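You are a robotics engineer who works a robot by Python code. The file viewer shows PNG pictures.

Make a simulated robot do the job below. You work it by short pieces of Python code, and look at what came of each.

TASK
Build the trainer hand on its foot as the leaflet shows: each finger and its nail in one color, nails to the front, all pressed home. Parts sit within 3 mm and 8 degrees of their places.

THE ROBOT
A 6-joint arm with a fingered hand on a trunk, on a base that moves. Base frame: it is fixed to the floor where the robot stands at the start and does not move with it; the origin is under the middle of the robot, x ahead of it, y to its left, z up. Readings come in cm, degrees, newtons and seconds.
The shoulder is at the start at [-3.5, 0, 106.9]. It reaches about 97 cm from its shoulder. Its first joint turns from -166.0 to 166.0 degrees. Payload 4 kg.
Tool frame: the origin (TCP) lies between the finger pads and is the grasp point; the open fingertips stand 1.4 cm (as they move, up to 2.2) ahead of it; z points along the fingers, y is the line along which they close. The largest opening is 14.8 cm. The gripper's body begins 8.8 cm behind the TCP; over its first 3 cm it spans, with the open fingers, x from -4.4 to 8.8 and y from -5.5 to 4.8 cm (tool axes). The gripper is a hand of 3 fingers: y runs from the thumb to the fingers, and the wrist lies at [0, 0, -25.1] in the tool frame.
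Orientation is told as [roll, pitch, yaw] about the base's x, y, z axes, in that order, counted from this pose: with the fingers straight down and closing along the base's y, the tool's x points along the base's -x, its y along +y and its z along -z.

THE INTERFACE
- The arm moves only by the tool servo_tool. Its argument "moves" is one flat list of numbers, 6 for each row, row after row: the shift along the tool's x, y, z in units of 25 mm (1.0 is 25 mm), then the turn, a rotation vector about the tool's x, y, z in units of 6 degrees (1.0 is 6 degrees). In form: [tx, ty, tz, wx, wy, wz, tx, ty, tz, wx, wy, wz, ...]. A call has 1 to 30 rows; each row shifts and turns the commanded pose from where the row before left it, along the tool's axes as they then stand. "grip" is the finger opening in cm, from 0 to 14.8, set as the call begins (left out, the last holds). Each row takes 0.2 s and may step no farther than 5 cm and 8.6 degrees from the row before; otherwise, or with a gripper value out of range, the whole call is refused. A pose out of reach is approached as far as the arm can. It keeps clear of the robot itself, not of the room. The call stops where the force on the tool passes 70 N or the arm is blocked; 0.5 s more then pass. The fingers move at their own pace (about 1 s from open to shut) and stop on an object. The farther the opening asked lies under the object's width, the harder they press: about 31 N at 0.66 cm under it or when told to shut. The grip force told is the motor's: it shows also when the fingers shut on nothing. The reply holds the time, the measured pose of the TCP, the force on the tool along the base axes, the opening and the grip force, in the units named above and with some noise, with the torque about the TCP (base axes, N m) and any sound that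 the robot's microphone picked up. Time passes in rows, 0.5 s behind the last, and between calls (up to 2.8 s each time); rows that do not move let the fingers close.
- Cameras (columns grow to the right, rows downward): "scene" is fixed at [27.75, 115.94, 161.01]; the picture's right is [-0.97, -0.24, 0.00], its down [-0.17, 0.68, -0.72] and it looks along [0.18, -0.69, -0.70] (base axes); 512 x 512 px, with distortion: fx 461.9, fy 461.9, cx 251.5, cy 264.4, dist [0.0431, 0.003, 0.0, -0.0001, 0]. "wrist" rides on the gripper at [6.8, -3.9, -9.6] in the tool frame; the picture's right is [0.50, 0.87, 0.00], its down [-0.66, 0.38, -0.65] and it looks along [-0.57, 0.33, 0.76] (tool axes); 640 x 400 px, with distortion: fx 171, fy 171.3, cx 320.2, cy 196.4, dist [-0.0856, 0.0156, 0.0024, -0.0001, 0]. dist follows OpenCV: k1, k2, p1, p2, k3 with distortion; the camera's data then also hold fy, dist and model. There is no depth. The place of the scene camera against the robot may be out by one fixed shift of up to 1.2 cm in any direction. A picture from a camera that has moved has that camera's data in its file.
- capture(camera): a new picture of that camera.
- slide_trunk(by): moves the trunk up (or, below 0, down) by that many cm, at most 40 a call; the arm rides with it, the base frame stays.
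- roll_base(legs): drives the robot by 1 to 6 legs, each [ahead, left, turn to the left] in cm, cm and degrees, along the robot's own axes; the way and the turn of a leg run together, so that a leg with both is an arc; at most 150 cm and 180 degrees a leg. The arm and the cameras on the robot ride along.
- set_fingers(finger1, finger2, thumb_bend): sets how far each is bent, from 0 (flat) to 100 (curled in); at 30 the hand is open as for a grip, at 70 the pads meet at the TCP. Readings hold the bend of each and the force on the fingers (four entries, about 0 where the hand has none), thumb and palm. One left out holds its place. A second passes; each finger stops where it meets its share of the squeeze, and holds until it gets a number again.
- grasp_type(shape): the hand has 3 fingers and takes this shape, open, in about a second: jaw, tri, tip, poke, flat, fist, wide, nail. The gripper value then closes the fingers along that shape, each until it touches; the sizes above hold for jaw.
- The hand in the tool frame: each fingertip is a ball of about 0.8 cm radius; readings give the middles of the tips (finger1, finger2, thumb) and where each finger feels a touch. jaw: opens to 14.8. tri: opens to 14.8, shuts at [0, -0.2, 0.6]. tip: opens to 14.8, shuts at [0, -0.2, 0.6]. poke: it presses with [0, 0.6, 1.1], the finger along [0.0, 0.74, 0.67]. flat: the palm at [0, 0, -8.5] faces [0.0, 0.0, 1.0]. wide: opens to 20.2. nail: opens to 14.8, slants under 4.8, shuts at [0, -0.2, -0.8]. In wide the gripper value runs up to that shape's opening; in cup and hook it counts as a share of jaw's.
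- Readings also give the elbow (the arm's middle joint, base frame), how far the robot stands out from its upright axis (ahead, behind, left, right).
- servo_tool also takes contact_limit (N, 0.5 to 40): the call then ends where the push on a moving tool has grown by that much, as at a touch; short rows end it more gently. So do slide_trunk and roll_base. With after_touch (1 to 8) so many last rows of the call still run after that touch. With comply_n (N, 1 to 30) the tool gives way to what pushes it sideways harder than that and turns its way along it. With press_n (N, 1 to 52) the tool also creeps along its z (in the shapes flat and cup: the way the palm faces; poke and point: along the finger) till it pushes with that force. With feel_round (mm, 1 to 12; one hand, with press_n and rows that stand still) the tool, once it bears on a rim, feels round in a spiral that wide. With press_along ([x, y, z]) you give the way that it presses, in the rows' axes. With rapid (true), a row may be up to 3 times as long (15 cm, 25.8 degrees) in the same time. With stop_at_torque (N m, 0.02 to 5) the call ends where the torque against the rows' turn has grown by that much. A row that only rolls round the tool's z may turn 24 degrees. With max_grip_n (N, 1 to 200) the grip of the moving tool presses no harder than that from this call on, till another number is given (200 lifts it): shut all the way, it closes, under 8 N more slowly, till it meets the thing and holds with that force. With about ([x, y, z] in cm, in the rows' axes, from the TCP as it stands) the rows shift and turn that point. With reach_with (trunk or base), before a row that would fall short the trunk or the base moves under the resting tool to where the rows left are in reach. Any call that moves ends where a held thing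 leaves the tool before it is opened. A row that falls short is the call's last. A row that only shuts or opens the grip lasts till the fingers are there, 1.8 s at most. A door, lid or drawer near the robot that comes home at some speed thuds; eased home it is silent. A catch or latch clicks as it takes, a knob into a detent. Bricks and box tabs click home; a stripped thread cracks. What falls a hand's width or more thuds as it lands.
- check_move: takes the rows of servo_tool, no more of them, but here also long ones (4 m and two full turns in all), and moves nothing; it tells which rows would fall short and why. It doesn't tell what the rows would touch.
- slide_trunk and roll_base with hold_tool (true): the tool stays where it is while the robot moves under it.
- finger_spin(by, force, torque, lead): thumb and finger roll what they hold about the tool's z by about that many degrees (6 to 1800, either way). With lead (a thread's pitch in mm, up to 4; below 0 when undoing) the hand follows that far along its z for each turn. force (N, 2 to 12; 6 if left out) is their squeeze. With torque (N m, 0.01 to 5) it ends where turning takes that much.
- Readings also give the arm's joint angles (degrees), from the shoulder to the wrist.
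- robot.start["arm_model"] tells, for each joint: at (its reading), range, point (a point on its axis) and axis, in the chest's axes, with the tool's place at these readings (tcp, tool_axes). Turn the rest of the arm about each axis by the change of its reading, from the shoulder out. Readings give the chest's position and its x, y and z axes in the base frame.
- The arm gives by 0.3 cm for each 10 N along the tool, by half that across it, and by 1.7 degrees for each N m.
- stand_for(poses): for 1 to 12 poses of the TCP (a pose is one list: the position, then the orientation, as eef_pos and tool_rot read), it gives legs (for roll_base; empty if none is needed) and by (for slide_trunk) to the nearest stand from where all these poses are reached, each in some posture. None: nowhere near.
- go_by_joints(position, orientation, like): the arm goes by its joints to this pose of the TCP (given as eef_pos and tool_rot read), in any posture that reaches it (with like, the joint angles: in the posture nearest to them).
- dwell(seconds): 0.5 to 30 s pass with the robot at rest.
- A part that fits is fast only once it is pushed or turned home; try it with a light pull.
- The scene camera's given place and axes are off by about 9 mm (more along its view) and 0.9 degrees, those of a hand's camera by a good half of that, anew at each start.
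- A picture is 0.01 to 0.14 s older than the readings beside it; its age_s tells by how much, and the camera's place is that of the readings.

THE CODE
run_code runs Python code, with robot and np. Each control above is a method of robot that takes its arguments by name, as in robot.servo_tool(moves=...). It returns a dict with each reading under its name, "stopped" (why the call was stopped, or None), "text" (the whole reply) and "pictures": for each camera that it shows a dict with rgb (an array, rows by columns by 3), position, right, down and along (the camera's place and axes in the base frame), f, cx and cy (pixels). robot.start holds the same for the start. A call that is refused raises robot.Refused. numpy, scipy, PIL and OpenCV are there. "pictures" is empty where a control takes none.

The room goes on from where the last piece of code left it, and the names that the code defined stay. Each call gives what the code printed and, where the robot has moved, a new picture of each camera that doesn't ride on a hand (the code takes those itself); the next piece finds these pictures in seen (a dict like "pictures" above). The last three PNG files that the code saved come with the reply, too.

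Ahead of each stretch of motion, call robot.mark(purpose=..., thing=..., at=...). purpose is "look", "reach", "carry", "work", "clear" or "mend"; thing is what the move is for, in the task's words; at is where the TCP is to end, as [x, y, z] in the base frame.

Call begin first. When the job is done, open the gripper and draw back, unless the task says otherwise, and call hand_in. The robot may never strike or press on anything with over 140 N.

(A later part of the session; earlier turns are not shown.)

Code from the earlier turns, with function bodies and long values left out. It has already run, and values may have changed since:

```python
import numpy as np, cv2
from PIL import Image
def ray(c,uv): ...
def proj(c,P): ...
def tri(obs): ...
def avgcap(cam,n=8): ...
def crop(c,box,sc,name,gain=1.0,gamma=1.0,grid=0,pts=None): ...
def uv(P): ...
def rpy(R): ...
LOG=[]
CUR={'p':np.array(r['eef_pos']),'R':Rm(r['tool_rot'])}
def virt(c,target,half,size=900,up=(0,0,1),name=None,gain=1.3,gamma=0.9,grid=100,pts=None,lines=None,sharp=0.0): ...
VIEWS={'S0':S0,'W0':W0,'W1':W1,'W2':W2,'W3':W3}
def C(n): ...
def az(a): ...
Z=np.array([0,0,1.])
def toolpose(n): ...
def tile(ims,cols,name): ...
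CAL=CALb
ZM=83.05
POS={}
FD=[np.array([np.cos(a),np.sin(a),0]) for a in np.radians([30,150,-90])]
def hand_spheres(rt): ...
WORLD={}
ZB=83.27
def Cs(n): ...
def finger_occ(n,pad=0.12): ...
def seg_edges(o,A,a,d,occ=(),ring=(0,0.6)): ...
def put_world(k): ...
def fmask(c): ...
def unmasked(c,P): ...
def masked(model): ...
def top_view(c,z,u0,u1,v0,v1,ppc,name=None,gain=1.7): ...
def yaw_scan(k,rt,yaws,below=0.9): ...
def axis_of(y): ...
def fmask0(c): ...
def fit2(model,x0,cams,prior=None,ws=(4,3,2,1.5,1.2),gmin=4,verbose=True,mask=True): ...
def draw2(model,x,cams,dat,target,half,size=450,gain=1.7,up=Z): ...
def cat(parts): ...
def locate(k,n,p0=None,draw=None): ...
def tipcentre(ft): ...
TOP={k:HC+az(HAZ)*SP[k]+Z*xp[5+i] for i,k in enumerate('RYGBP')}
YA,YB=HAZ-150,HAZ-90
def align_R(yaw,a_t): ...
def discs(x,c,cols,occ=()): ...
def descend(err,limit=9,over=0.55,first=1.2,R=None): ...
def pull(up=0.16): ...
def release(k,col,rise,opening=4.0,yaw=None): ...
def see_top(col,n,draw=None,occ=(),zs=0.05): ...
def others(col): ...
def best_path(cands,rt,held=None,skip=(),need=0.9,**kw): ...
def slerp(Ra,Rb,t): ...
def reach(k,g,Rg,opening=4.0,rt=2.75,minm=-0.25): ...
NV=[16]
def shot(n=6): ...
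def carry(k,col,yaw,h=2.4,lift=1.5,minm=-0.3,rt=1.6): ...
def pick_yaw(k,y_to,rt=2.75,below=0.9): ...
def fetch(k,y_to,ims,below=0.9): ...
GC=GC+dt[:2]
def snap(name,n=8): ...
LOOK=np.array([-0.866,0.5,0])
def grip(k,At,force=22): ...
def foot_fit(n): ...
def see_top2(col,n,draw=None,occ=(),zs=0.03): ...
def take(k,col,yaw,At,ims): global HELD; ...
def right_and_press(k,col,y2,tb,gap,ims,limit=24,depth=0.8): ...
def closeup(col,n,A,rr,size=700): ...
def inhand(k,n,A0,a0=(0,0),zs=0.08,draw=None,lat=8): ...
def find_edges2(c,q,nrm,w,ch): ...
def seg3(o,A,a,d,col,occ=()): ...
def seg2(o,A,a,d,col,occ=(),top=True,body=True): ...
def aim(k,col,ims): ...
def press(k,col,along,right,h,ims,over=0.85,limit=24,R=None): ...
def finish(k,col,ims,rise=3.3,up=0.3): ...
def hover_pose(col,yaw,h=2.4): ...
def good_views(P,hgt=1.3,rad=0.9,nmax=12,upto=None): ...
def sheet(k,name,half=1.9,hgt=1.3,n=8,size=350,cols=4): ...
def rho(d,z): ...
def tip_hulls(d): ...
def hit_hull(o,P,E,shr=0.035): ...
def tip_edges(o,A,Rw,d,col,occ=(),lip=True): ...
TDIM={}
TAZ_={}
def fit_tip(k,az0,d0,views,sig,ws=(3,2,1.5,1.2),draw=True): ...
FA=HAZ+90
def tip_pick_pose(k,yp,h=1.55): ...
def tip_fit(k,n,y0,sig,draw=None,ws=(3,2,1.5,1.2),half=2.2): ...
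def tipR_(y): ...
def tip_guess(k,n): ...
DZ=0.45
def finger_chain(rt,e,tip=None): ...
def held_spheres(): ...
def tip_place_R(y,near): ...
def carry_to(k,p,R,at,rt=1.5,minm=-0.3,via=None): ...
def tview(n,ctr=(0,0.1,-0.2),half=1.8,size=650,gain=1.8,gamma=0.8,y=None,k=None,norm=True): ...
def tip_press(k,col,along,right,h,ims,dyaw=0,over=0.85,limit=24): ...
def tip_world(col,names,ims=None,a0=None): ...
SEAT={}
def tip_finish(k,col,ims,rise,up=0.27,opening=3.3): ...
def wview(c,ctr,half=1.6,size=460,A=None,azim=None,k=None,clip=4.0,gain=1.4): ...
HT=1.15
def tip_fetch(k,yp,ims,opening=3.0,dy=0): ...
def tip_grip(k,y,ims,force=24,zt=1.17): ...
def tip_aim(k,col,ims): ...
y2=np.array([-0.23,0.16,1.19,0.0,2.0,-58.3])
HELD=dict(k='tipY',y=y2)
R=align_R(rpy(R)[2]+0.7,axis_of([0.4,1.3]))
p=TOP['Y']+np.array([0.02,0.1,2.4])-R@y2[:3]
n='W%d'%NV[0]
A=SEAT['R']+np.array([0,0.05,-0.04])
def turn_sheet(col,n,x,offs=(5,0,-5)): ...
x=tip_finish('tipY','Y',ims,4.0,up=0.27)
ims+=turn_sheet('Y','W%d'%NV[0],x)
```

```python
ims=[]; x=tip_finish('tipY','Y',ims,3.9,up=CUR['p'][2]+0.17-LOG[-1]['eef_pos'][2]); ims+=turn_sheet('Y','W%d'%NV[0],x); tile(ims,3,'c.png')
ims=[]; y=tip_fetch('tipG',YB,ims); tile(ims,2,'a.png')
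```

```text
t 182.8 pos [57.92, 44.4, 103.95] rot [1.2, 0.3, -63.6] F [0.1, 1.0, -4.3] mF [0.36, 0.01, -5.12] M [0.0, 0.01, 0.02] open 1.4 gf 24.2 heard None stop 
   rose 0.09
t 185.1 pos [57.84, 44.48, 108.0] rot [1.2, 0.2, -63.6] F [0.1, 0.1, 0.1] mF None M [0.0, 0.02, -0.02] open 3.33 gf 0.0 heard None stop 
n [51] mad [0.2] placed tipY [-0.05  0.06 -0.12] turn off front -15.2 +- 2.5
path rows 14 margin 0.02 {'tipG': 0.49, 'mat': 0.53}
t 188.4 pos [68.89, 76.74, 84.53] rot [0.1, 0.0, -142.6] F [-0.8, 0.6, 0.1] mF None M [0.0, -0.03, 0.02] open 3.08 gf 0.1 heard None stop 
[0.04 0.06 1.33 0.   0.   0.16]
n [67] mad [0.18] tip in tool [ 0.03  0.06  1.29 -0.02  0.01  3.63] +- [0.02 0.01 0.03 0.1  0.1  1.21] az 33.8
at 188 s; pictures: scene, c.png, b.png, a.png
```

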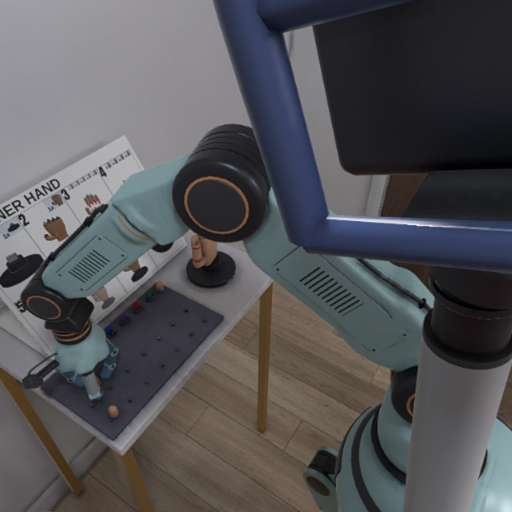

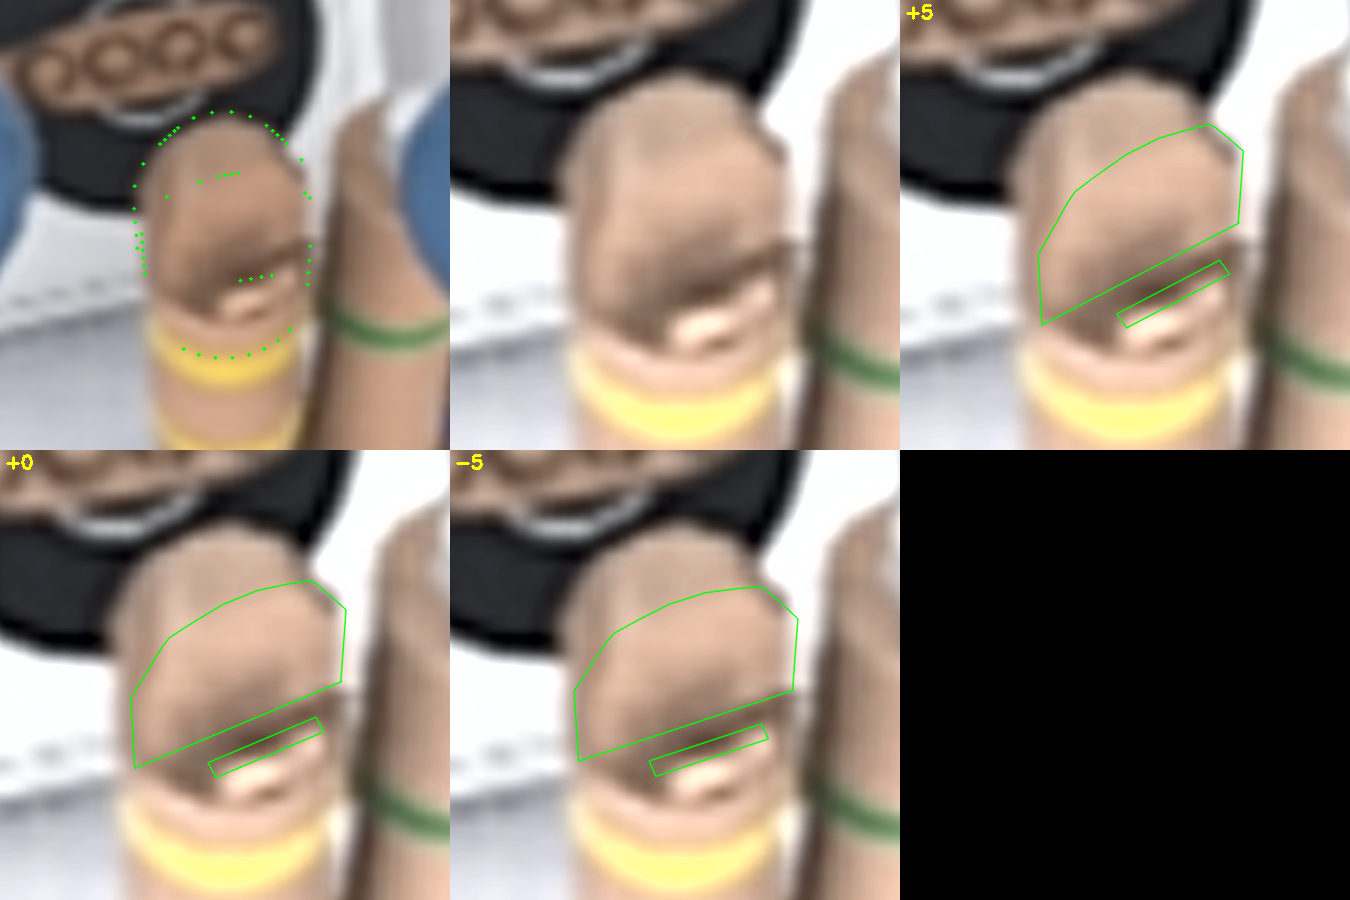

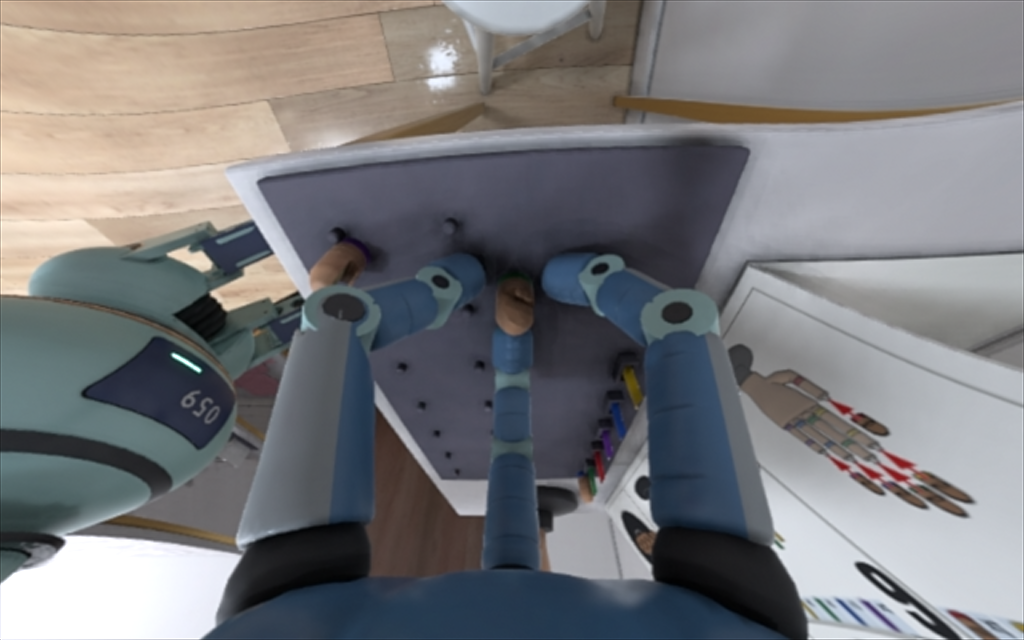

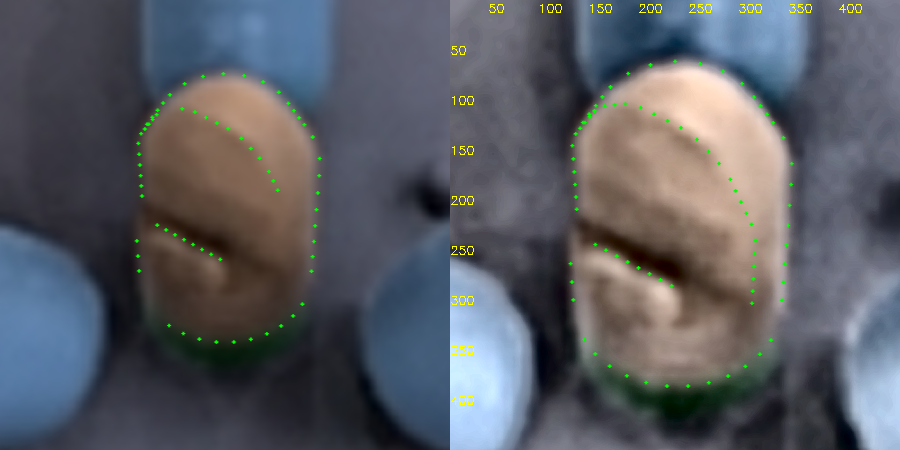

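```python
TAZ_['tipG']=34.2
ims=[]; y2=tip_grip('tipG',y,ims); ims.append(tview('W%d'%(NV[0]-1),size=450)); ims.append(tview('W%d'%(NV[0]),size=450)); tile(ims,2,'a.png')
```

```text
t 189.7 pos [69.01, 76.73, 84.47] rot [0.1, 0.0, -142.6] F [0.8, -0.3, 0.7] mF [0.1, 0.07, 0.13] M [0.03, -0.01, 0.02] open 1.44 gf 23.8 heard None stop 
[[1.38, 0.8, 0.62], [-1.03, 0.5, 0.42], [-0.02, -1.18, 0.53]] [22.7, 21.0, 0.0, 0.0, 21.5, 0.0] [[1.07, 0.56, 0.47], [-0.47, 0.32, 0.5], [0.09, -0.71, 0.47]]
[0.03 0.01 1.2  0.   0.   3.41] tips [0.24 0.12 0.52]
n [60] mad [0.15] tip in tool [0.18 0.09 1.19 1.14 1.3  2.52] +- [0.03 0.03 0.03 0.54 1.   0.79] az 34.9
at 190 s; pictures: scene, a.png
```

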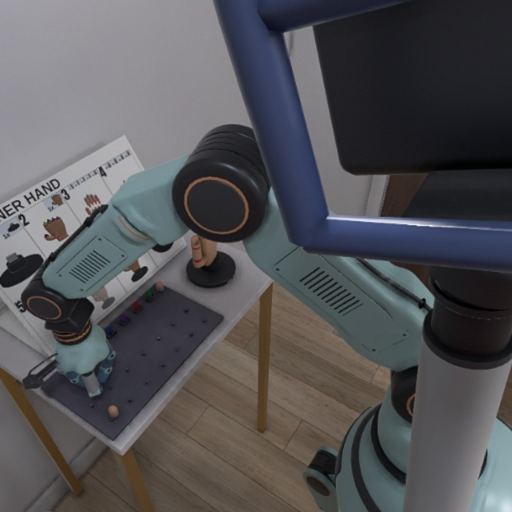

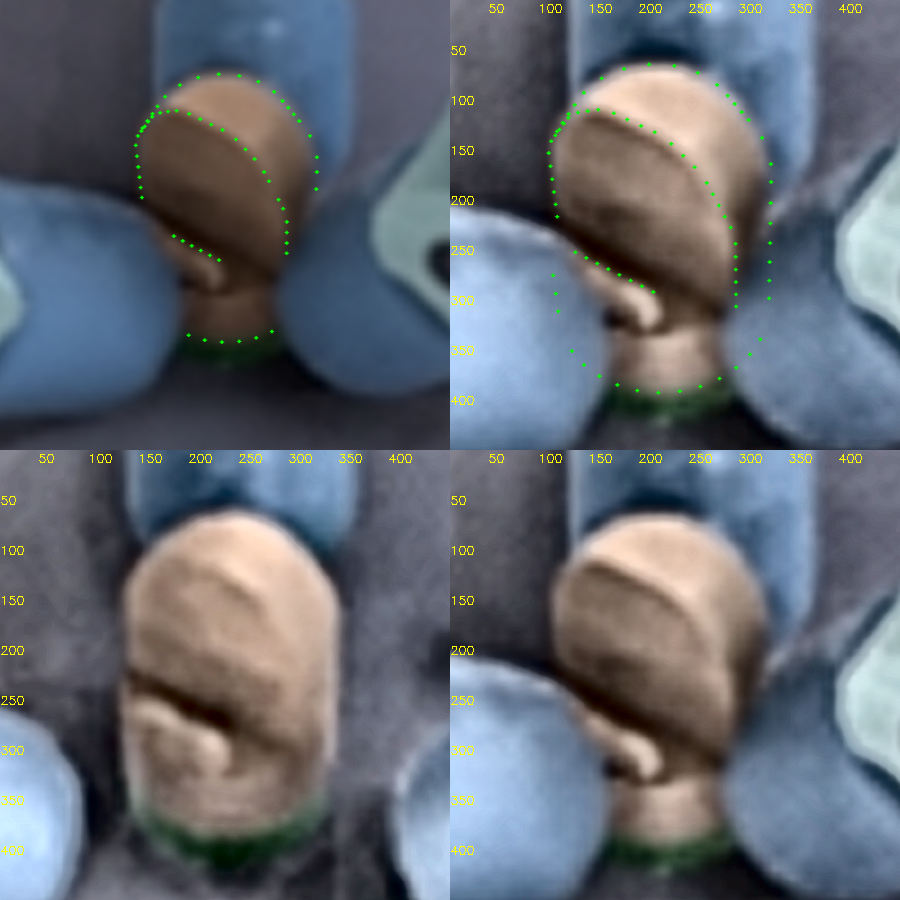

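```python
HELD=dict(k='tipG',y=y2); R=tip_place_R(y2,YB); print(rpy(R))
print(TOP, SEAT)
```

```text
[ 0.         0.        -4.4638973]
{'R': array([58.52085514, 46.85878163, 98.09124464]), 'Y': array([ 58.19245463,  44.17882769, 105.83969604]), 'G': array([ 57.92486903,  41.99516152, 104.07451239]), 'B': array([ 57.65728343,  39.81149535, 103.06556781]), 'P': array([ 57.38969783,  37.62782918, 101.05919212])} {'R': array([58.52085514, 46.85878163, 95.11062508]), 'Y': array([ 58.19245463,  44.17882769, 102.92834203])}
at 190 s; pictures: none, as the robot has not moved
```

```python
HELD=dict(k='tipG',y=y2); R=tip_place_R(y2,YB); ims=[]
p=TOP['G']+np.array([0.02,0.1,2.4])-R@y2[:3]
r=carry_to('tipG',p,R,p-Z*2.4,rt=1.35)
err=tip_aim('tipG','G',ims); tile(ims,3,'a.png')
```

```text
path rows 20 margin 0.11 {'fingY': 0.76, 'mat': 0.67}
t 193.9 pos [59.53, 46.94, 107.45] rot [0.3, -0.4, -19.6] F [0.1, -0.8, -0.7] mF None M [0.01, -0.02, -0.03] open 0.02 gf 8.5 heard thud stop stopped in row 19: the held thing left the tool; the command
   [[0.7, 0.4, 0.62], [-0.81, 0.33, 0.62], [-0.12, -0.69, 0.66]] [0.0, 0.0, 0.0, 0.0, 0.0, 0.0]
n [0] mad [None] tip in tool [0.18 0.09 1.19 1.14 1.3  2.52] +- [0.2  0.2  0.02 1.5  1.5  2.  ] az 158.0
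n [71] mad [0.25] top G [ 0.03  0.06 -0.09] [0.02 0.01 0.04]
n [55] mad [0.39] top2 G [ 0.04  0.08 -0.02] [0.02 0.01 0.03]
err [1.5  5.04 2.25] (along,right) [ 2.41 -4.68] A-TOP (along,right) [ 2.45 -4.74] tilt [-1.1  1.4] tips [-0.04  0.11  0.63]
at 195 s; pictures: scene, b.png, a.png
```

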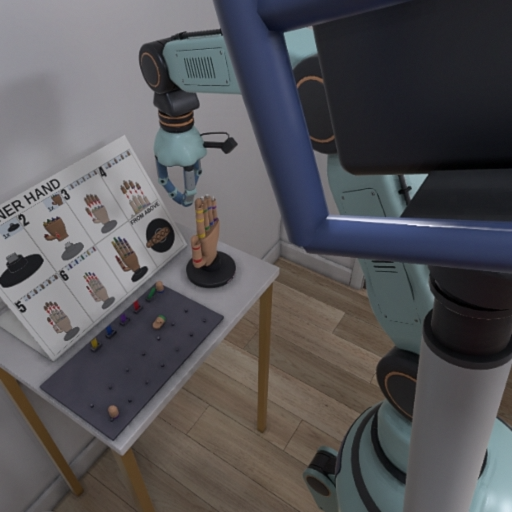

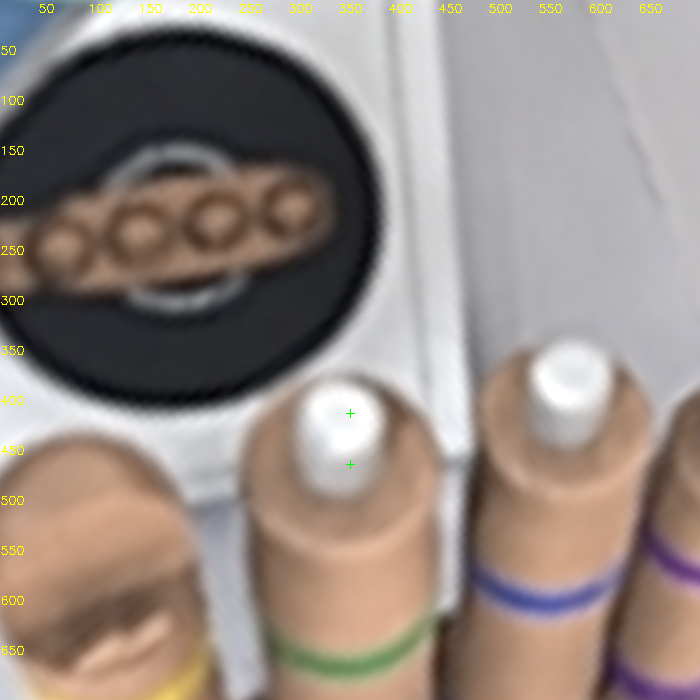

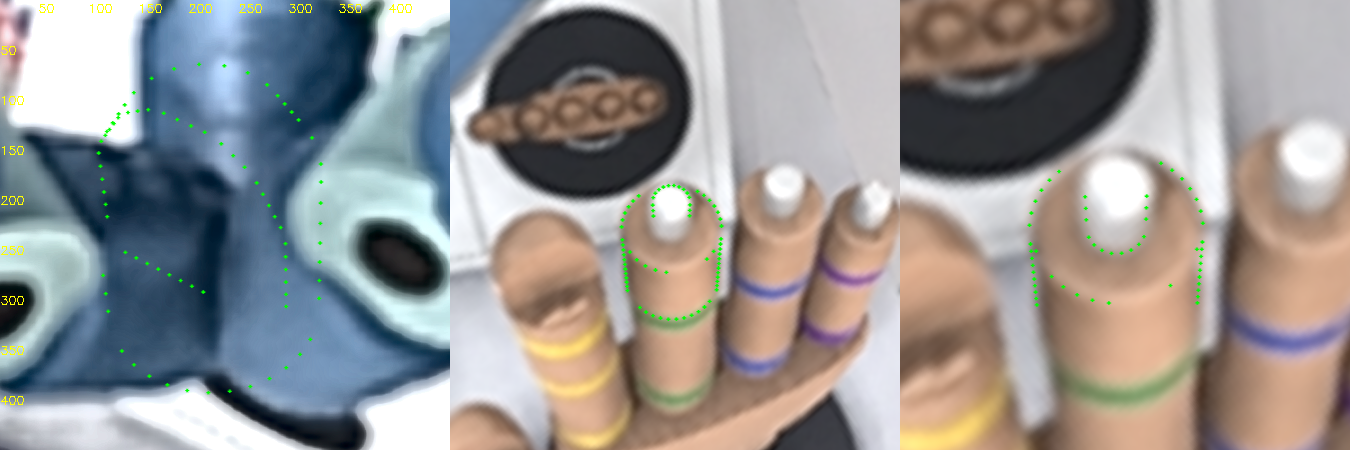

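```python
print(LOG[-1]['text'])
print(LOG[-2]['text'])
n='W%d'%NV[0]; print(n)
crop(C(n),(0,0,640,400),2.2,'a.png',gain=1.5)
s=avgcap('scene',16); crop(s,(30,260,290,450),5,'b.png',gain=1.7,grid=20)
print([k for k in VIEWS if k[0]!='W'])
```

```text
clock: 193.9
eef_pos: [59.53, 46.94, 107.45]
tool_rot: [0.3, -0.4, -19.6]
contact_force: [0.1, -0.8, -0.7]
ft_torque: [0.01, -0.02, -0.03]
opening: 0.02
grasp_force: 8.5
shape: jaw
bend: [70.0, 69.0, 70.0]
finger forces: [0.0, 0.0, 0.0, 0.0, 0.0, 0.0]
fingertips: [[0.7, 0.4, 0.62], [-0.81, 0.33, 0.62], [-0.12, -0.69, 0.66]]
joint angles: [15.0, 16.8, 0.0, 80.2, 3.0, 73.3, -104.8]
elbow: [30.86, 65.84, 138.53]
joints allow a turn about the tool's z of: [270.0, -60.0]
trunk travel left (down, up): [-22.1, 9.6]
robot x, y, heading: [17.5, 74.35, -18.8]
stands out: [54.4, 30.4, 33.5, 26.0]
chest position: [10.78, 76.8, 107.29]
chest axes: [[0.9335, -0.3155, -0.1705], [0.3202, 0.9474, -0.0001], [0.1616, -0.0545, 0.9854]]
heard: thud
stopped in row 19: the held thing left the tool; the commanded pose is now the measured one
clock: 189.7
eef_pos: [69.01, 76.73, 84.47]
tool_rot: [0.1, 0.0, -142.6]
contact_force: [0.8, -0.3, 0.7]
mean force: [0.1, 0.07, 0.13]
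ft_torque: [0.03, -0.01, 0.02]
opening: 1.44
grasp_force: 23.8
shape: jaw
bend: [66.0, 69.0, 67.0]
finger forces: [22.7, 21.0, 0.0, 0.0, 21.5, 0.0]
fingertips: [[1.38, 0.8, 0.62], [-1.03, 0.5, 0.42], [-0.02, -1.18, 0.53]]
touch: [[1.07, 0.56, 0.47], [-0.47, 0.32, 0.5], [0.09, -0.71, 0.47]]
joint angles: [-20.2, 34.0, 0.0, 92.3, -4.9, 44.4, 57.3]
elbow: [41.85, 74.85, 131.68]
joints allow a turn about the tool's z of: [110.0, -230.0]
trunk travel left (down, up): [-22.1, 9.6]
robot x, y, heading: [17.5, 74.34, -18.8]
stands out: [54.4, 30.4, 33.5, 26.0]
chest position: [10.78, 76.78, 107.29]
chest axes: [[0.9335, -0.3155, -0.1705], [0.3202, 0.9474, 0.0], [0.1615, -0.0546, 0.9854]]
W73
['S0', 'S6', 'S7', 'S8', 'S10', 'Sa', 'Sb']
at 195 s; pictures: a.png, b.png
```

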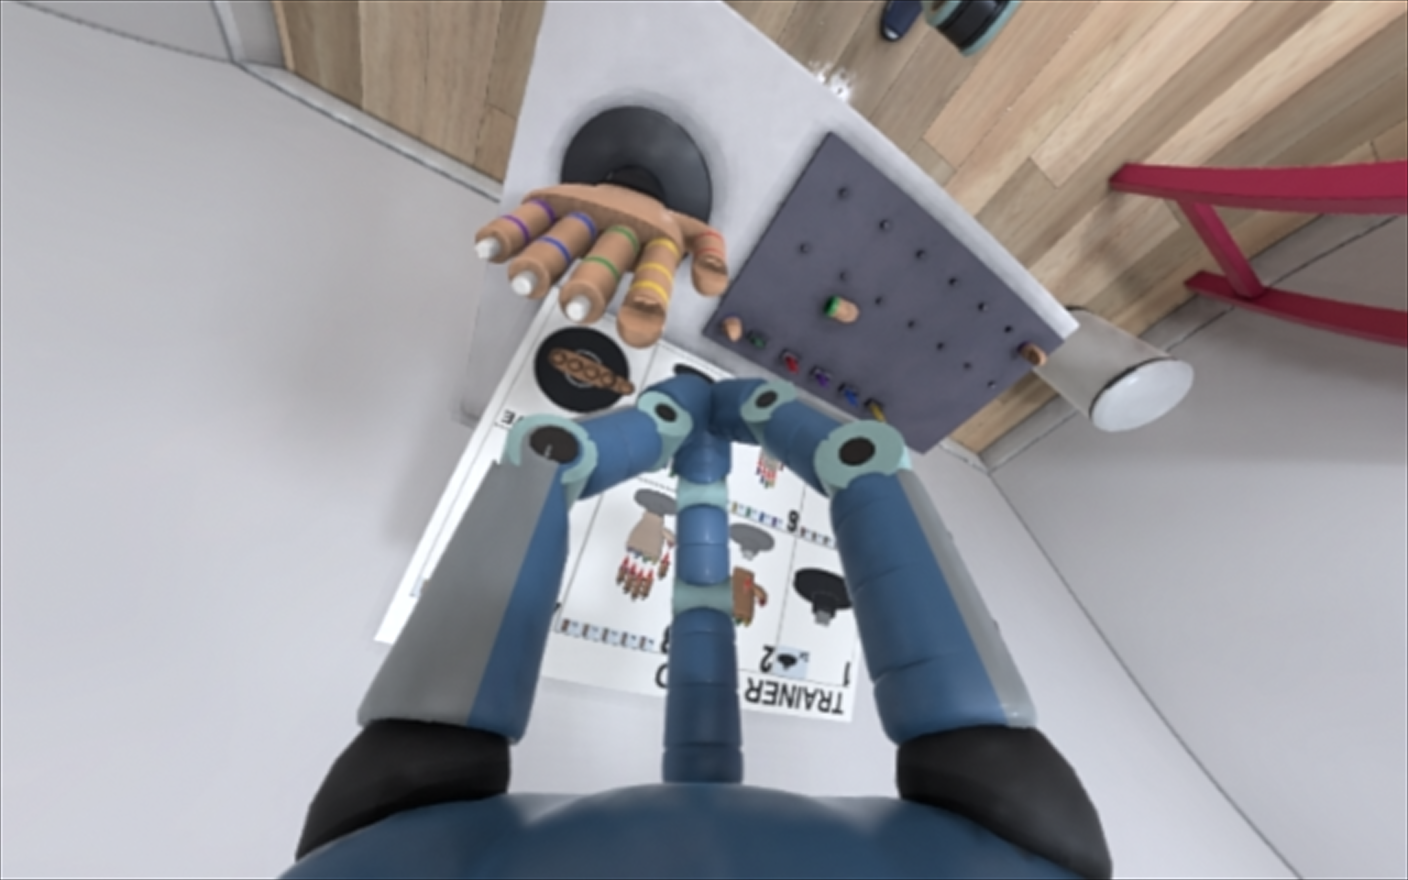

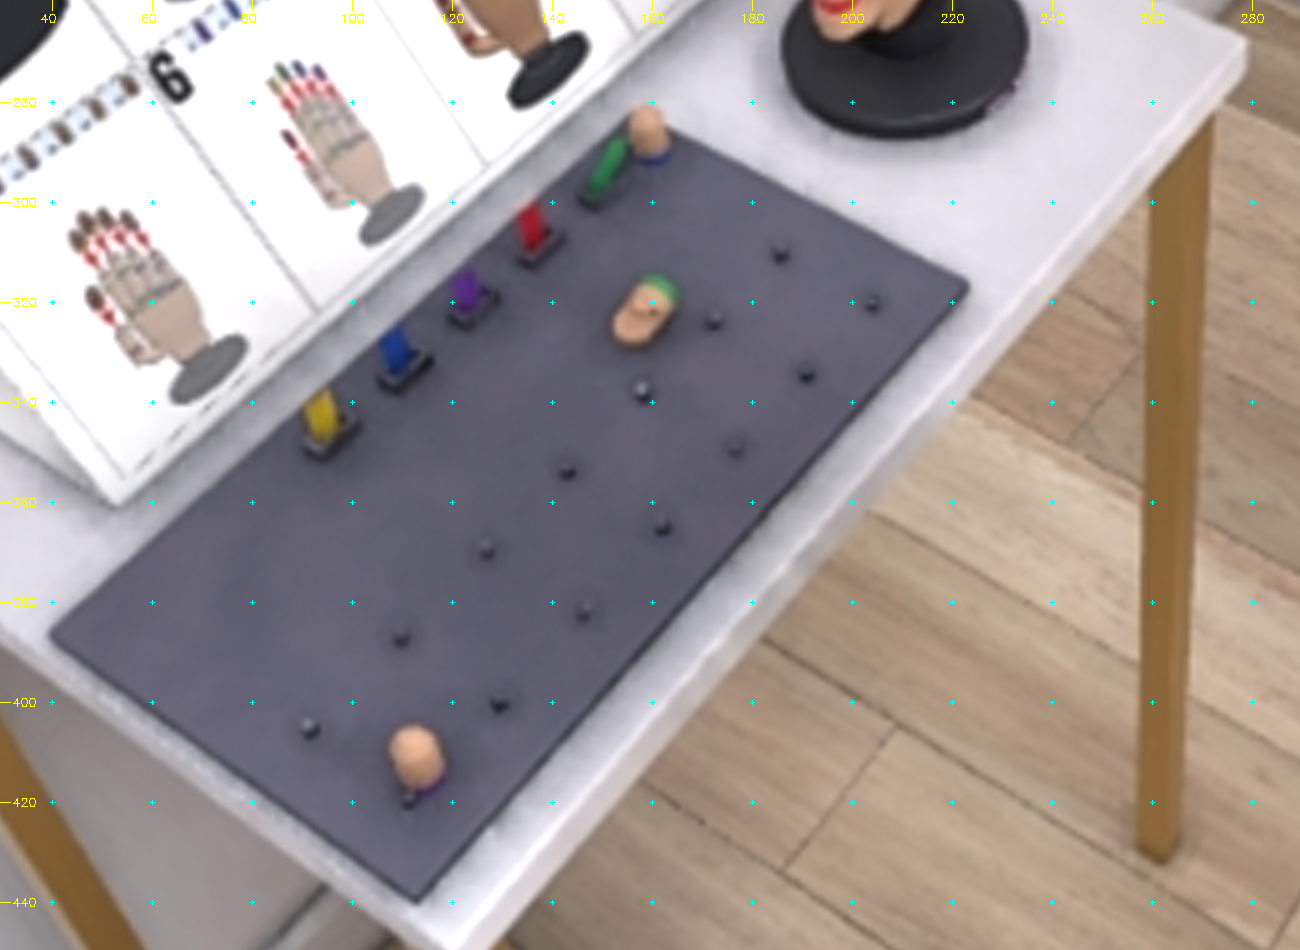

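```python
VIEWS['Sc']=s
ims=[crop(C(k),(80,270,190,360),6,None,gain=1.8,grid=10) for k in('S0','Sb','Sc')]
tile(ims+[crop(C('W73'),(315,120,425,210),6,None,gain=1.9,grid=10)],2,'a.png')
print(POS); print(WORLD.keys())
```

```text
{'proR': array([65.03, 61.63, 83.27]), 'proY': array([60.37584783, 59.46592964, 83.27      ]), 'proG': array([55.67372124, 61.11880708, 83.27      ]), 'proB': array([54.19701587, 56.86414339, 83.27      ]), 'proP': array([67.79978292, 80.67487207, 83.27      ]), 'midY': array([58.03837154, 55.91147589, 83.27      ]), 'midG': array([75.17542908, 74.60581091, 83.27      ]), 'midB': array([70.74721765, 70.75170461, 83.27      ]), 'midP': array([61.27402334, 73.05574368, 83.27      ]), 'tipB': array([66.86967793, 50.70685709, 83.27      ]), 'tipY': array([64.53926362, 57.96582511, 83.27      ]), 'tipG': array([69.05393021, 76.76463096, 83.27      ]), 'tipR': array([72.8577095 , 79.24377237, 83.27      ]), 'tipP': array([63.03083643, 81.32713198, 83.27      ]), 'nailG': array([68.25633283, 53.34307832, 83.27      ]), 'nailR': array([69.56126375, 57.12423625, 83.27      ]), 'nailP': array([70.86619467, 60.90539418, 83.27      ]), 'nailB': array([72.1711256 , 64.68655211, 83.27      ]), 'nailY': array([73.47605652, 68.46771004, 83.27      ])}
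dict_keys(['tipB', 'tipP', 'nailG', 'nailR', 'nailP', 'nailB', 'nailY', 'fingR', 'fingY', 'fingG', 'fingB', 'fingP', 'palm', 'foot', 'pin0_7', 'pin0_12', 'pin1_7', 'pin1_12', 'pin2_7', 'pin2_12', 'pin3_7', 'pin3_12', 'pin4_7', 'pin4_12', 'pin5_7', 'pin5_12', 'pin6_7', 'pin6_12'])
at 195 s; pictures: a.png
```

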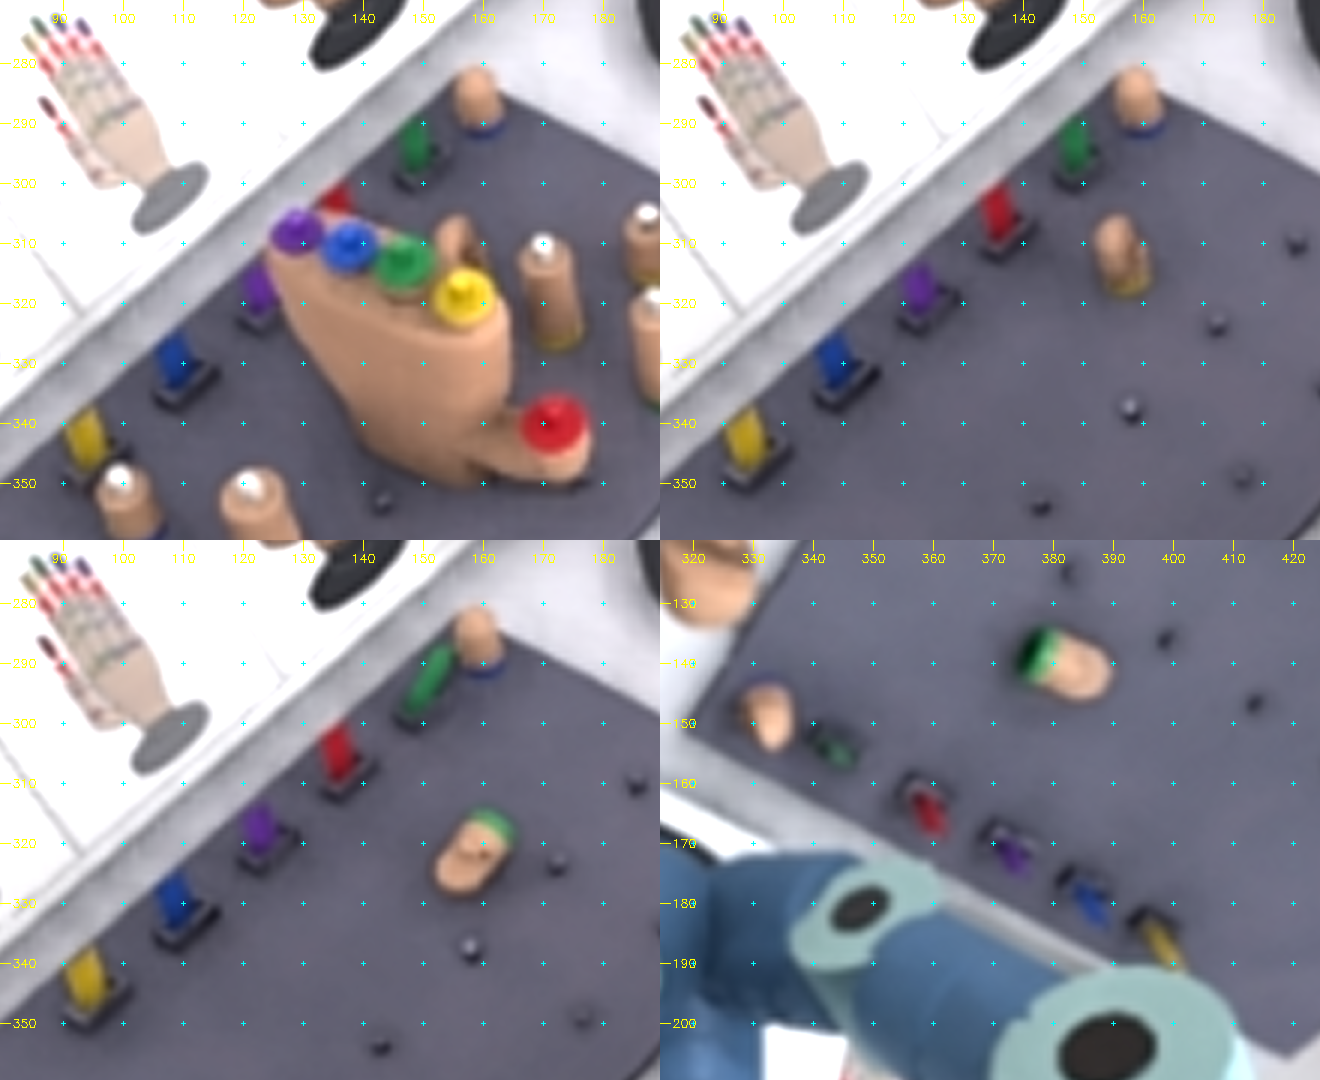

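```python
print(TDIM, FD, GC, HT, ZM, DZ)
cs=[C('Sc'),C('W73')]
Pb,e=tri([(cs[0],(162,317.5)),(cs[1],(377,138.5))]); print(Pb,e,uv(Pb))
Pd,e=tri([(cs[0],(154,327)),(cs[1],(389.5,143.5))]); print(Pd,e,uv(Pd))
M=(Pb+Pd)/2
tile([virt(c,M,2.6,600,gain=1.7,sharp=1.0)['img'] for c in cs],2,'a.png')
```

```text
{'tipP': array([0.76285023, 0.52594499, 1.2499249 , 0.21942982, 2.2506645 , 2.73751655, 0.68734225, 2.97040739, 0.39277283, 0.6236844 , 0.42003523, 1.70940552]), 'tipR': array([1.01188458, 0.55296354, 1.25008975, 0.2106186 , 2.14569446, 2.7626677 , 0.67508585, 2.98061956, 0.41818226, 0.62      , 0.42001254, 1.7       ]), 'tipY': array([0.86420183, 0.55565889, 1.24996464, 0.22340265, 2.21782872, 2.76607216, 0.66906208, 2.91135401, 0.2962445 , 0.58933031, 0.41996934, 1.60731839]), 'tipG': array([0.88276001, 0.56865109, 1.25000017, 0.22057798, 2.26027968, 2.77531929, 0.68851186, 3.00176218, 0.37627333, 0.61437206, 0.41999479, 1.69779903]), 'tipB': array([0.8341979 , 0.56205018, 1.25000002, 0.21938542, 2.20084175, 2.77347038, 0.68146148, 3.01943491, 0.37404748, 0.62295719, 0.42000533, 1.70037999])} [array([0.8660254, 0.5      , 0.       ]), array([-0.8660254,  0.5      ,  0.       ]), array([ 0., -1.,  0.])] [-0.04133253  0.04265419] 1.15 83.05 0.45
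[62.91988112 58.90789322 84.39275462] [array([-0.34, -0.12]), array([ 0.07, -0.39])] [26.7 14.4 84.4]
[63.43113262 61.80056628 84.50268265] [array([0.05, 0.02]), array([-0.01,  0.05])] [29.6 14.  84.5]
at 195 s; pictures: a.png
```

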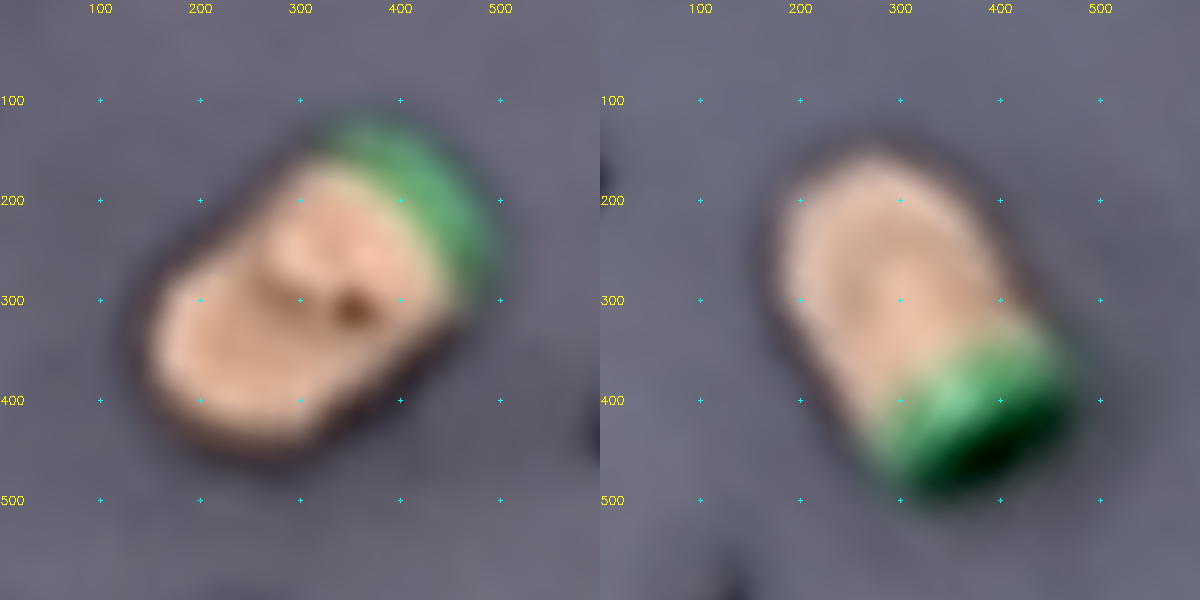

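```python
def lieR(a,roll,pitch=0):
    ez=az(a)*np.cos(np.radians(pitch))+Z*np.sin(np.radians(pitch)); e2=np.cross(Z,az(a)); up=np.cross(ez,e2)
    ex=up*np.cos(np.radians(roll))+e2*np.sin(np.radians(roll)); return np.c_[ex,np.cross(ez,ex),ez]
print(az(90))
def lie_fit(views,x0,sig,size=500,ws=(3,2,1.5,1.2)):
    cams=[C(v) for v in views]; nv=len(cams)
    m=lambda x,i,c:tip_edges(c['position'],x[:3]+x[5+3*i:8+3*i],lieR(x[3],x[4]),TDIM['tipG'],'G')
    x0=np.r_[x0,np.zeros(3*nv)]
    x,sd,dat=fit2(m,x0,cams,prior=lambda x:(x-x0)/np.r_[sig,np.ones(3*nv)*0.1],ws=ws)
    print(np.round(x,2),np.round(sd[:5],2))
    return x,draw2(m,x,cams,dat,x[:3]+az(x[3])*1.4,2.4,size,gain=1.7)
xl,ims=lie_fit(['Sc','W73'],[62.9,58.8,ZB+0.88,80,0],[0.5,0.5,0.05,10,15]); tile(ims,2,'a.png')
# finger model on the shut hand
c=C('W73'); p,R=toolpose('W73'); L=[]
o=crop(c,(200,140,440,380),5,None,gain=1.6)
S=hand_spheres(0.8)
for s_ in S[:63]:
    P=p+R@s_[:3]; d=P-c['position']; e1=np.cross(d,Z); e1/=np.linalg.norm(e1); e2=np.cross(d,e1); e2/=np.linalg.norm(e2); t=np.linspace(0,2*np.pi,25)
    q=(proj(c,P+s_[3]*(np.outer(np.cos(t),e1)+np.outer(np.sin(t),e2)))-np.array([200,140])+0.5)*5-0.5
    if int(np.where((S==s_).all(1))[0][0])%7 in(0,6): cv2.polylines(o,[np.round(q*8).astype(np.int32)],False,(0,255,0),1,cv2.LINE_AA,3)
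Image.fromarray(o).save('b.png')
```

```text
[0. 1. 0.]
n [87, 50] mad [0.22, 0.19] [62.89 58.81 84.16 76.99 18.75 -0.01  0.01  0.02  0.01 -0.01  0.04] [0.09 0.08 0.05 1.47 3.29]
at 195 s; pictures: a.png, b.png
```

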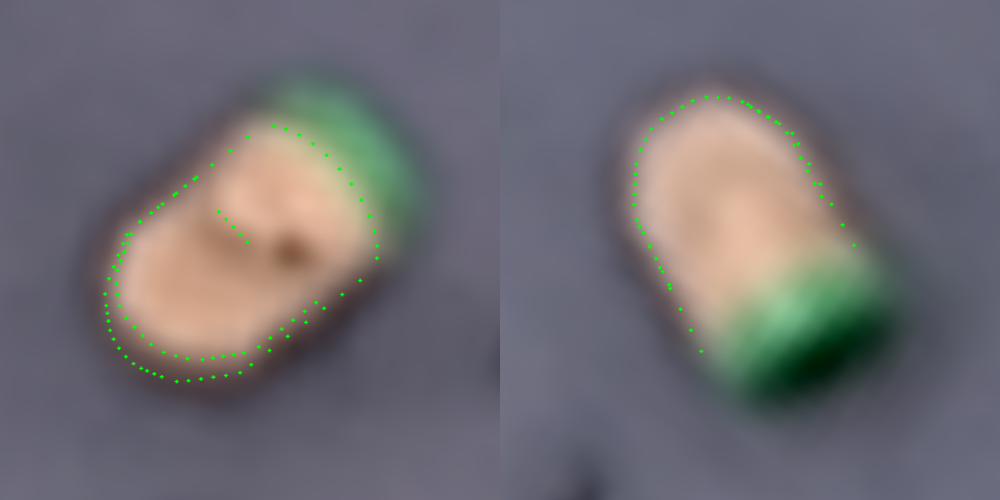

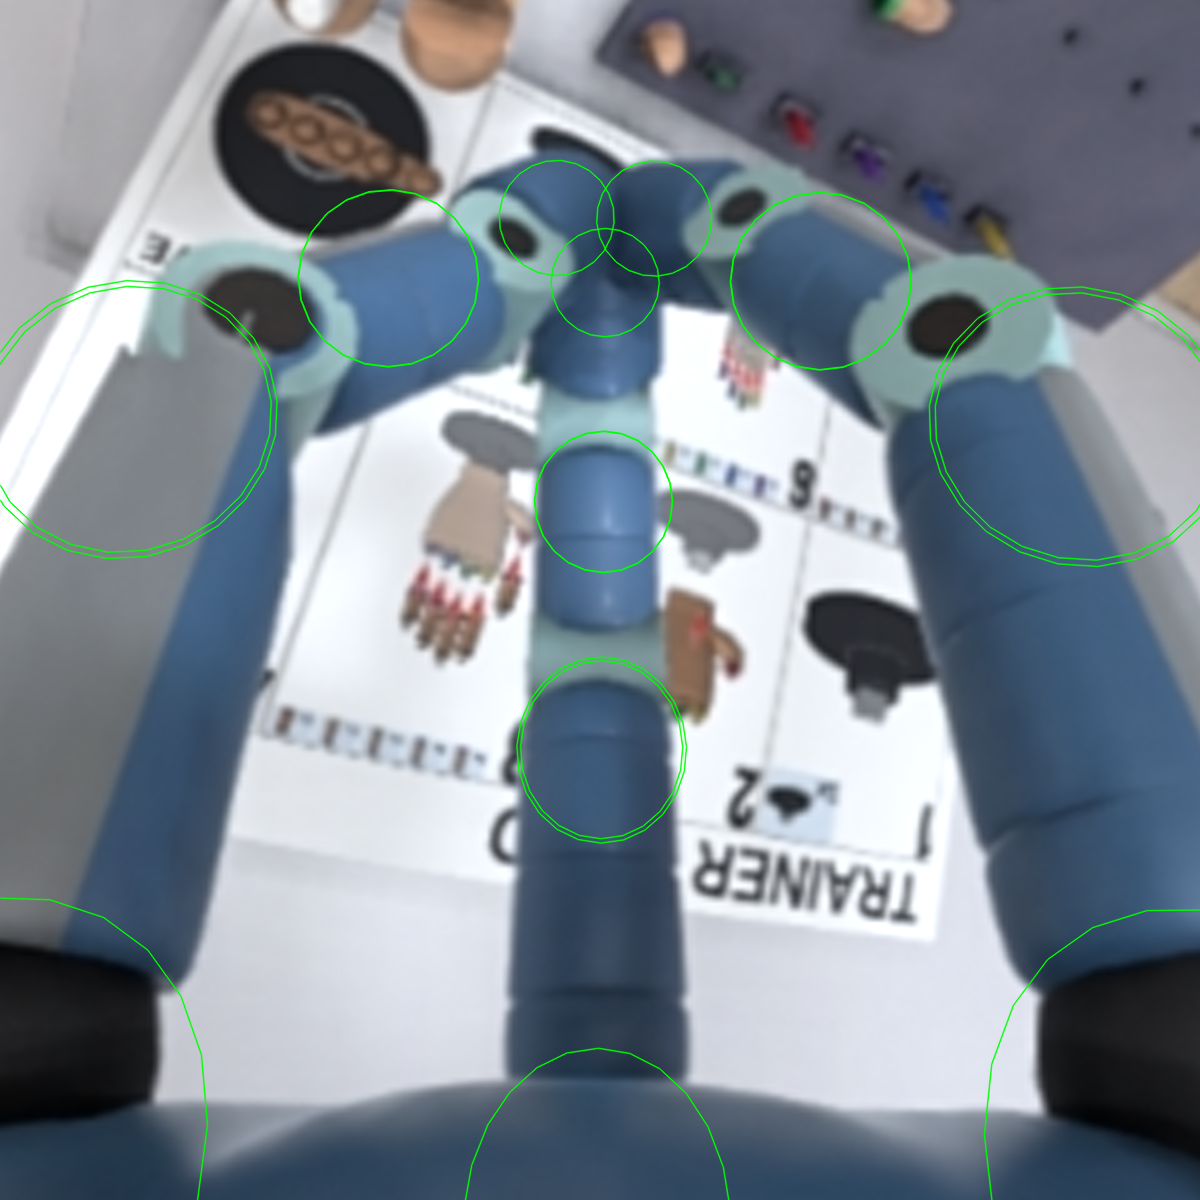

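```python
for nm in VIEWS:
    if nm[0]=='W' and 'rd' in VIEWS[nm] and int(nm[1:])>55: print(nm,VIEWS[nm]['rd']['opening'],VIEWS[nm]['rd']['bend'],VIEWS[nm]['rd']['fingertips'],np.round(VIEWS[nm]['rd']['eef_pos'],1))
def intool(nm):
    c=dict(C(nm)); p,R=toolpose(nm); c['position']=R.T@(c['position']-p)
    for k in('right','down','along'): c[k]=R.T@c[k]
    return c
ct=intool('W73'); print(ct['position'])
un=lambda q:(np.array(q)+0.5)/5-0.5+np.array([200,140])
def onplane(ct,q,e,w):
    n=np.cross(Z,e); n*=np.sign(n@ct['position']); d=ray(ct,q); t=(w-n@ct['position'])/(n@d); P=ct['position']+t*d; return np.array([P@e,P[2]])
for name,ql,qr in(('dip',(513,237),(742,205)),('pip',(260,308),(948,325))):
    for w in(0.7,0.85,1.0,1.15):
        a=onplane(ct,un(ql),FD[2],w); b=onplane(ct,un(qr),FD[0],w); m=(a+b)/2
        e=FD[1]; n=np.cross(Z,e); q=[(proj(ct,e*m[0]+Z*m[1]+n*s)-np.array([200,140])+0.5)*5-0.5 for s in(-w,w)]
        print(name,w,np.round(a,2),np.round(b,2),np.round(q).tolist())
```

```text
W56 4.23 [60.0, 59.0, 58.0] [[2.42, 1.31, 0.51], [-2.49, 1.44, 0.59], [-0.06, -2.8, 0.47]] [61.4 73.1 84.6]
W57 1.2 [68.0, 69.0, 67.0] [[1.08, 0.8, 0.47], [-1.02, 0.43, 0.45], [0.04, -1.24, 0.52]] [61.3 73.  85.1]
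W58 1.21 [68.0, 69.0, 67.0] [[1.08, 0.8, 0.47], [-0.93, 0.48, 0.52], [0.04, -1.24, 0.52]] [ 57.4  37.7 103.3]
W59 1.37 [68.0, 70.0, 66.0] [[1.08, 0.54, 0.41], [-0.9, 0.38, 0.43], [0.04, -1.24, 0.52]] [ 57.6  37.9 101.1]
W60 4.01 [59.0, 59.0, 59.0] [[2.43, 1.32, 0.61], [-2.42, 1.47, 0.54], [0.05, -2.75, 0.52]] [ 57.6  37.8 107.3]
W61 3.28 [61.0, 61.0, 61.0] [[2.23, 1.23, 0.66], [-2.06, 1.17, 0.56], [-0.05, -2.44, 0.57]] [72.8 79.2 85.2]
W62 1.61 [67.0, 66.0, 66.0] [[1.36, 0.7, 0.5], [-1.36, 0.81, 0.5], [0.01, -1.35, 0.42]] [72.8 79.2 84.4]
W63 1.62 [67.0, 66.0, 66.0] [[1.26, 0.81, 0.58], [-1.36, 0.81, 0.5], [0.01, -1.35, 0.42]] [58.1 47.1 98.6]
W64 1.7 [68.0, 66.0, 66.0] [[1.18, 0.55, 0.35], [-1.36, 0.81, 0.5], [0.01, -1.35, 0.42]] [58.4 47.  95.7]
W65 3.35 [61.0, 61.0, 61.0] [[2.12, 1.18, 0.64], [-2.07, 1.16, 0.55], [0.0, -2.38, 0.45]] [ 58.3  46.9 100. ]
W66 2.95 [62.0, 62.0, 62.0] [[2.03, 1.17, 0.55], [-1.93, 1.09, 0.62], [-0.07, -2.28, 0.55]] [64.6 57.9 84.6]
W67 1.31 [68.0, 67.0, 67.0] [[1.08, 0.58, 0.46], [-1.3, 0.82, 0.47], [0.06, -1.15, 0.51]] [64.3 57.9 84.4]
W68 1.31 [68.0, 67.0, 67.0] [[0.99, 0.63, 0.46], [-1.3, 0.82, 0.47], [0.06, -1.15, 0.51]] [ 58.   44.3 106.5]
W69 1.36 [68.0, 67.0, 67.0] [[1.06, 0.6, 0.45], [-1.16, 0.82, 0.49], [0.06, -1.15, 0.51]] [ 57.9  44.4 103.7]
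W70 3.33 [61.0, 61.0, 61.0] [[2.04, 1.17, 0.48], [-2.11, 1.21, 0.56], [0.0, -2.49, 0.57]] [ 57.8  44.5 108. ]
W71 3.08 [62.0, 62.0, 62.0] [[1.97, 1.25, 0.52], [-1.91, 1.11, 0.63], [-0.01, -2.26, 0.62]] [68.9 76.7 84.5]
W72 1.44 [66.0, 69.0, 67.0] [[1.38, 0.8, 0.62], [-1.03, 0.5, 0.42], [-0.02, -1.18, 0.53]] [69.  76.7 84.5]
W73 0.02 [70.0, 69.0, 70.0] [[0.7, 0.4, 0.62], [-0.81, 0.33, 0.62], [-0.12, -0.69, 0.66]] [ 59.5  46.9 107.4]
[ 6.6164259  -3.78270399 -9.72433197]
dip 0.7 [ 1.66 -1.68] [ 2.29 -1.44] [[652.0, 419.0], [556.0, 418.0]]
dip 0.85 [ 1.71 -1.89] [ 2.33 -1.65] [[662.0, 432.0], [545.0, 431.0]]
dip 1.0 [ 1.76 -2.09] [ 2.37 -1.86] [[673.0, 445.0], [533.0, 444.0]]
dip 1.15 [ 1.82 -2.29] [ 2.4  -2.07] [[685.0, 459.0], [522.0, 458.0]]
pip 0.7 [ 3.92 -4.2 ] [ 3.89 -4.34] [[652.0, 661.0], [551.0, 660.0]]
pip 0.85 [ 3.92 -4.34] [ 3.89 -4.48] [[664.0, 670.0], [540.0, 669.0]]
pip 1.0 [ 3.92 -4.48] [ 3.89 -4.61] [[675.0, 680.0], [528.0, 679.0]]
pip 1.15 [ 3.91 -4.62] [ 3.89 -4.75] [[687.0, 690.0], [516.0, 689.0]]
at 195 s; pictures: none, as the robot has not moved
```

```python
print(CAL['w'])
def ballov(nm,hyp,box=(250,140,390,260),sc=5):
    ct=intool(nm); o=crop(ct,box,sc,None,gain=1.9); t=np.linspace(0,2*np.pi,33)
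    for dz,rr,col in hyp:
        for P in VIEWS[nm]['rd']['fingertips']:
            P=np.array(P)-Z*dz; d=P-ct['position']; e1=np.cross(d,Z); e1/=np.linalg.norm(e1); e2=np.cross(d,e1); e2/=np.linalg.norm(e2)
            q=(proj(ct,P+rr*(np.outer(np.cos(t),e1)+np.outer(np.sin(t),e2)))-np.array(box[:2])+0.5)*sc-0.5
            cv2.polylines(o,[np.round(q*8).astype(np.int32)],False,col,1,cv2.LINE_AA,3)
    return o
H=[(0.45,0.8,(0,255,0)),(0.1,0.5,(255,255,0))]
tile([ballov('W60',[]),ballov('W60',H),ballov('W70',[]),ballov('W70',H)],2,'a.png')
```

```text
[ 0.06271482  0.19468864  0.07876532  0.15810355 -0.22993201 -0.36695542]
at 195 s; pictures: a.png
```

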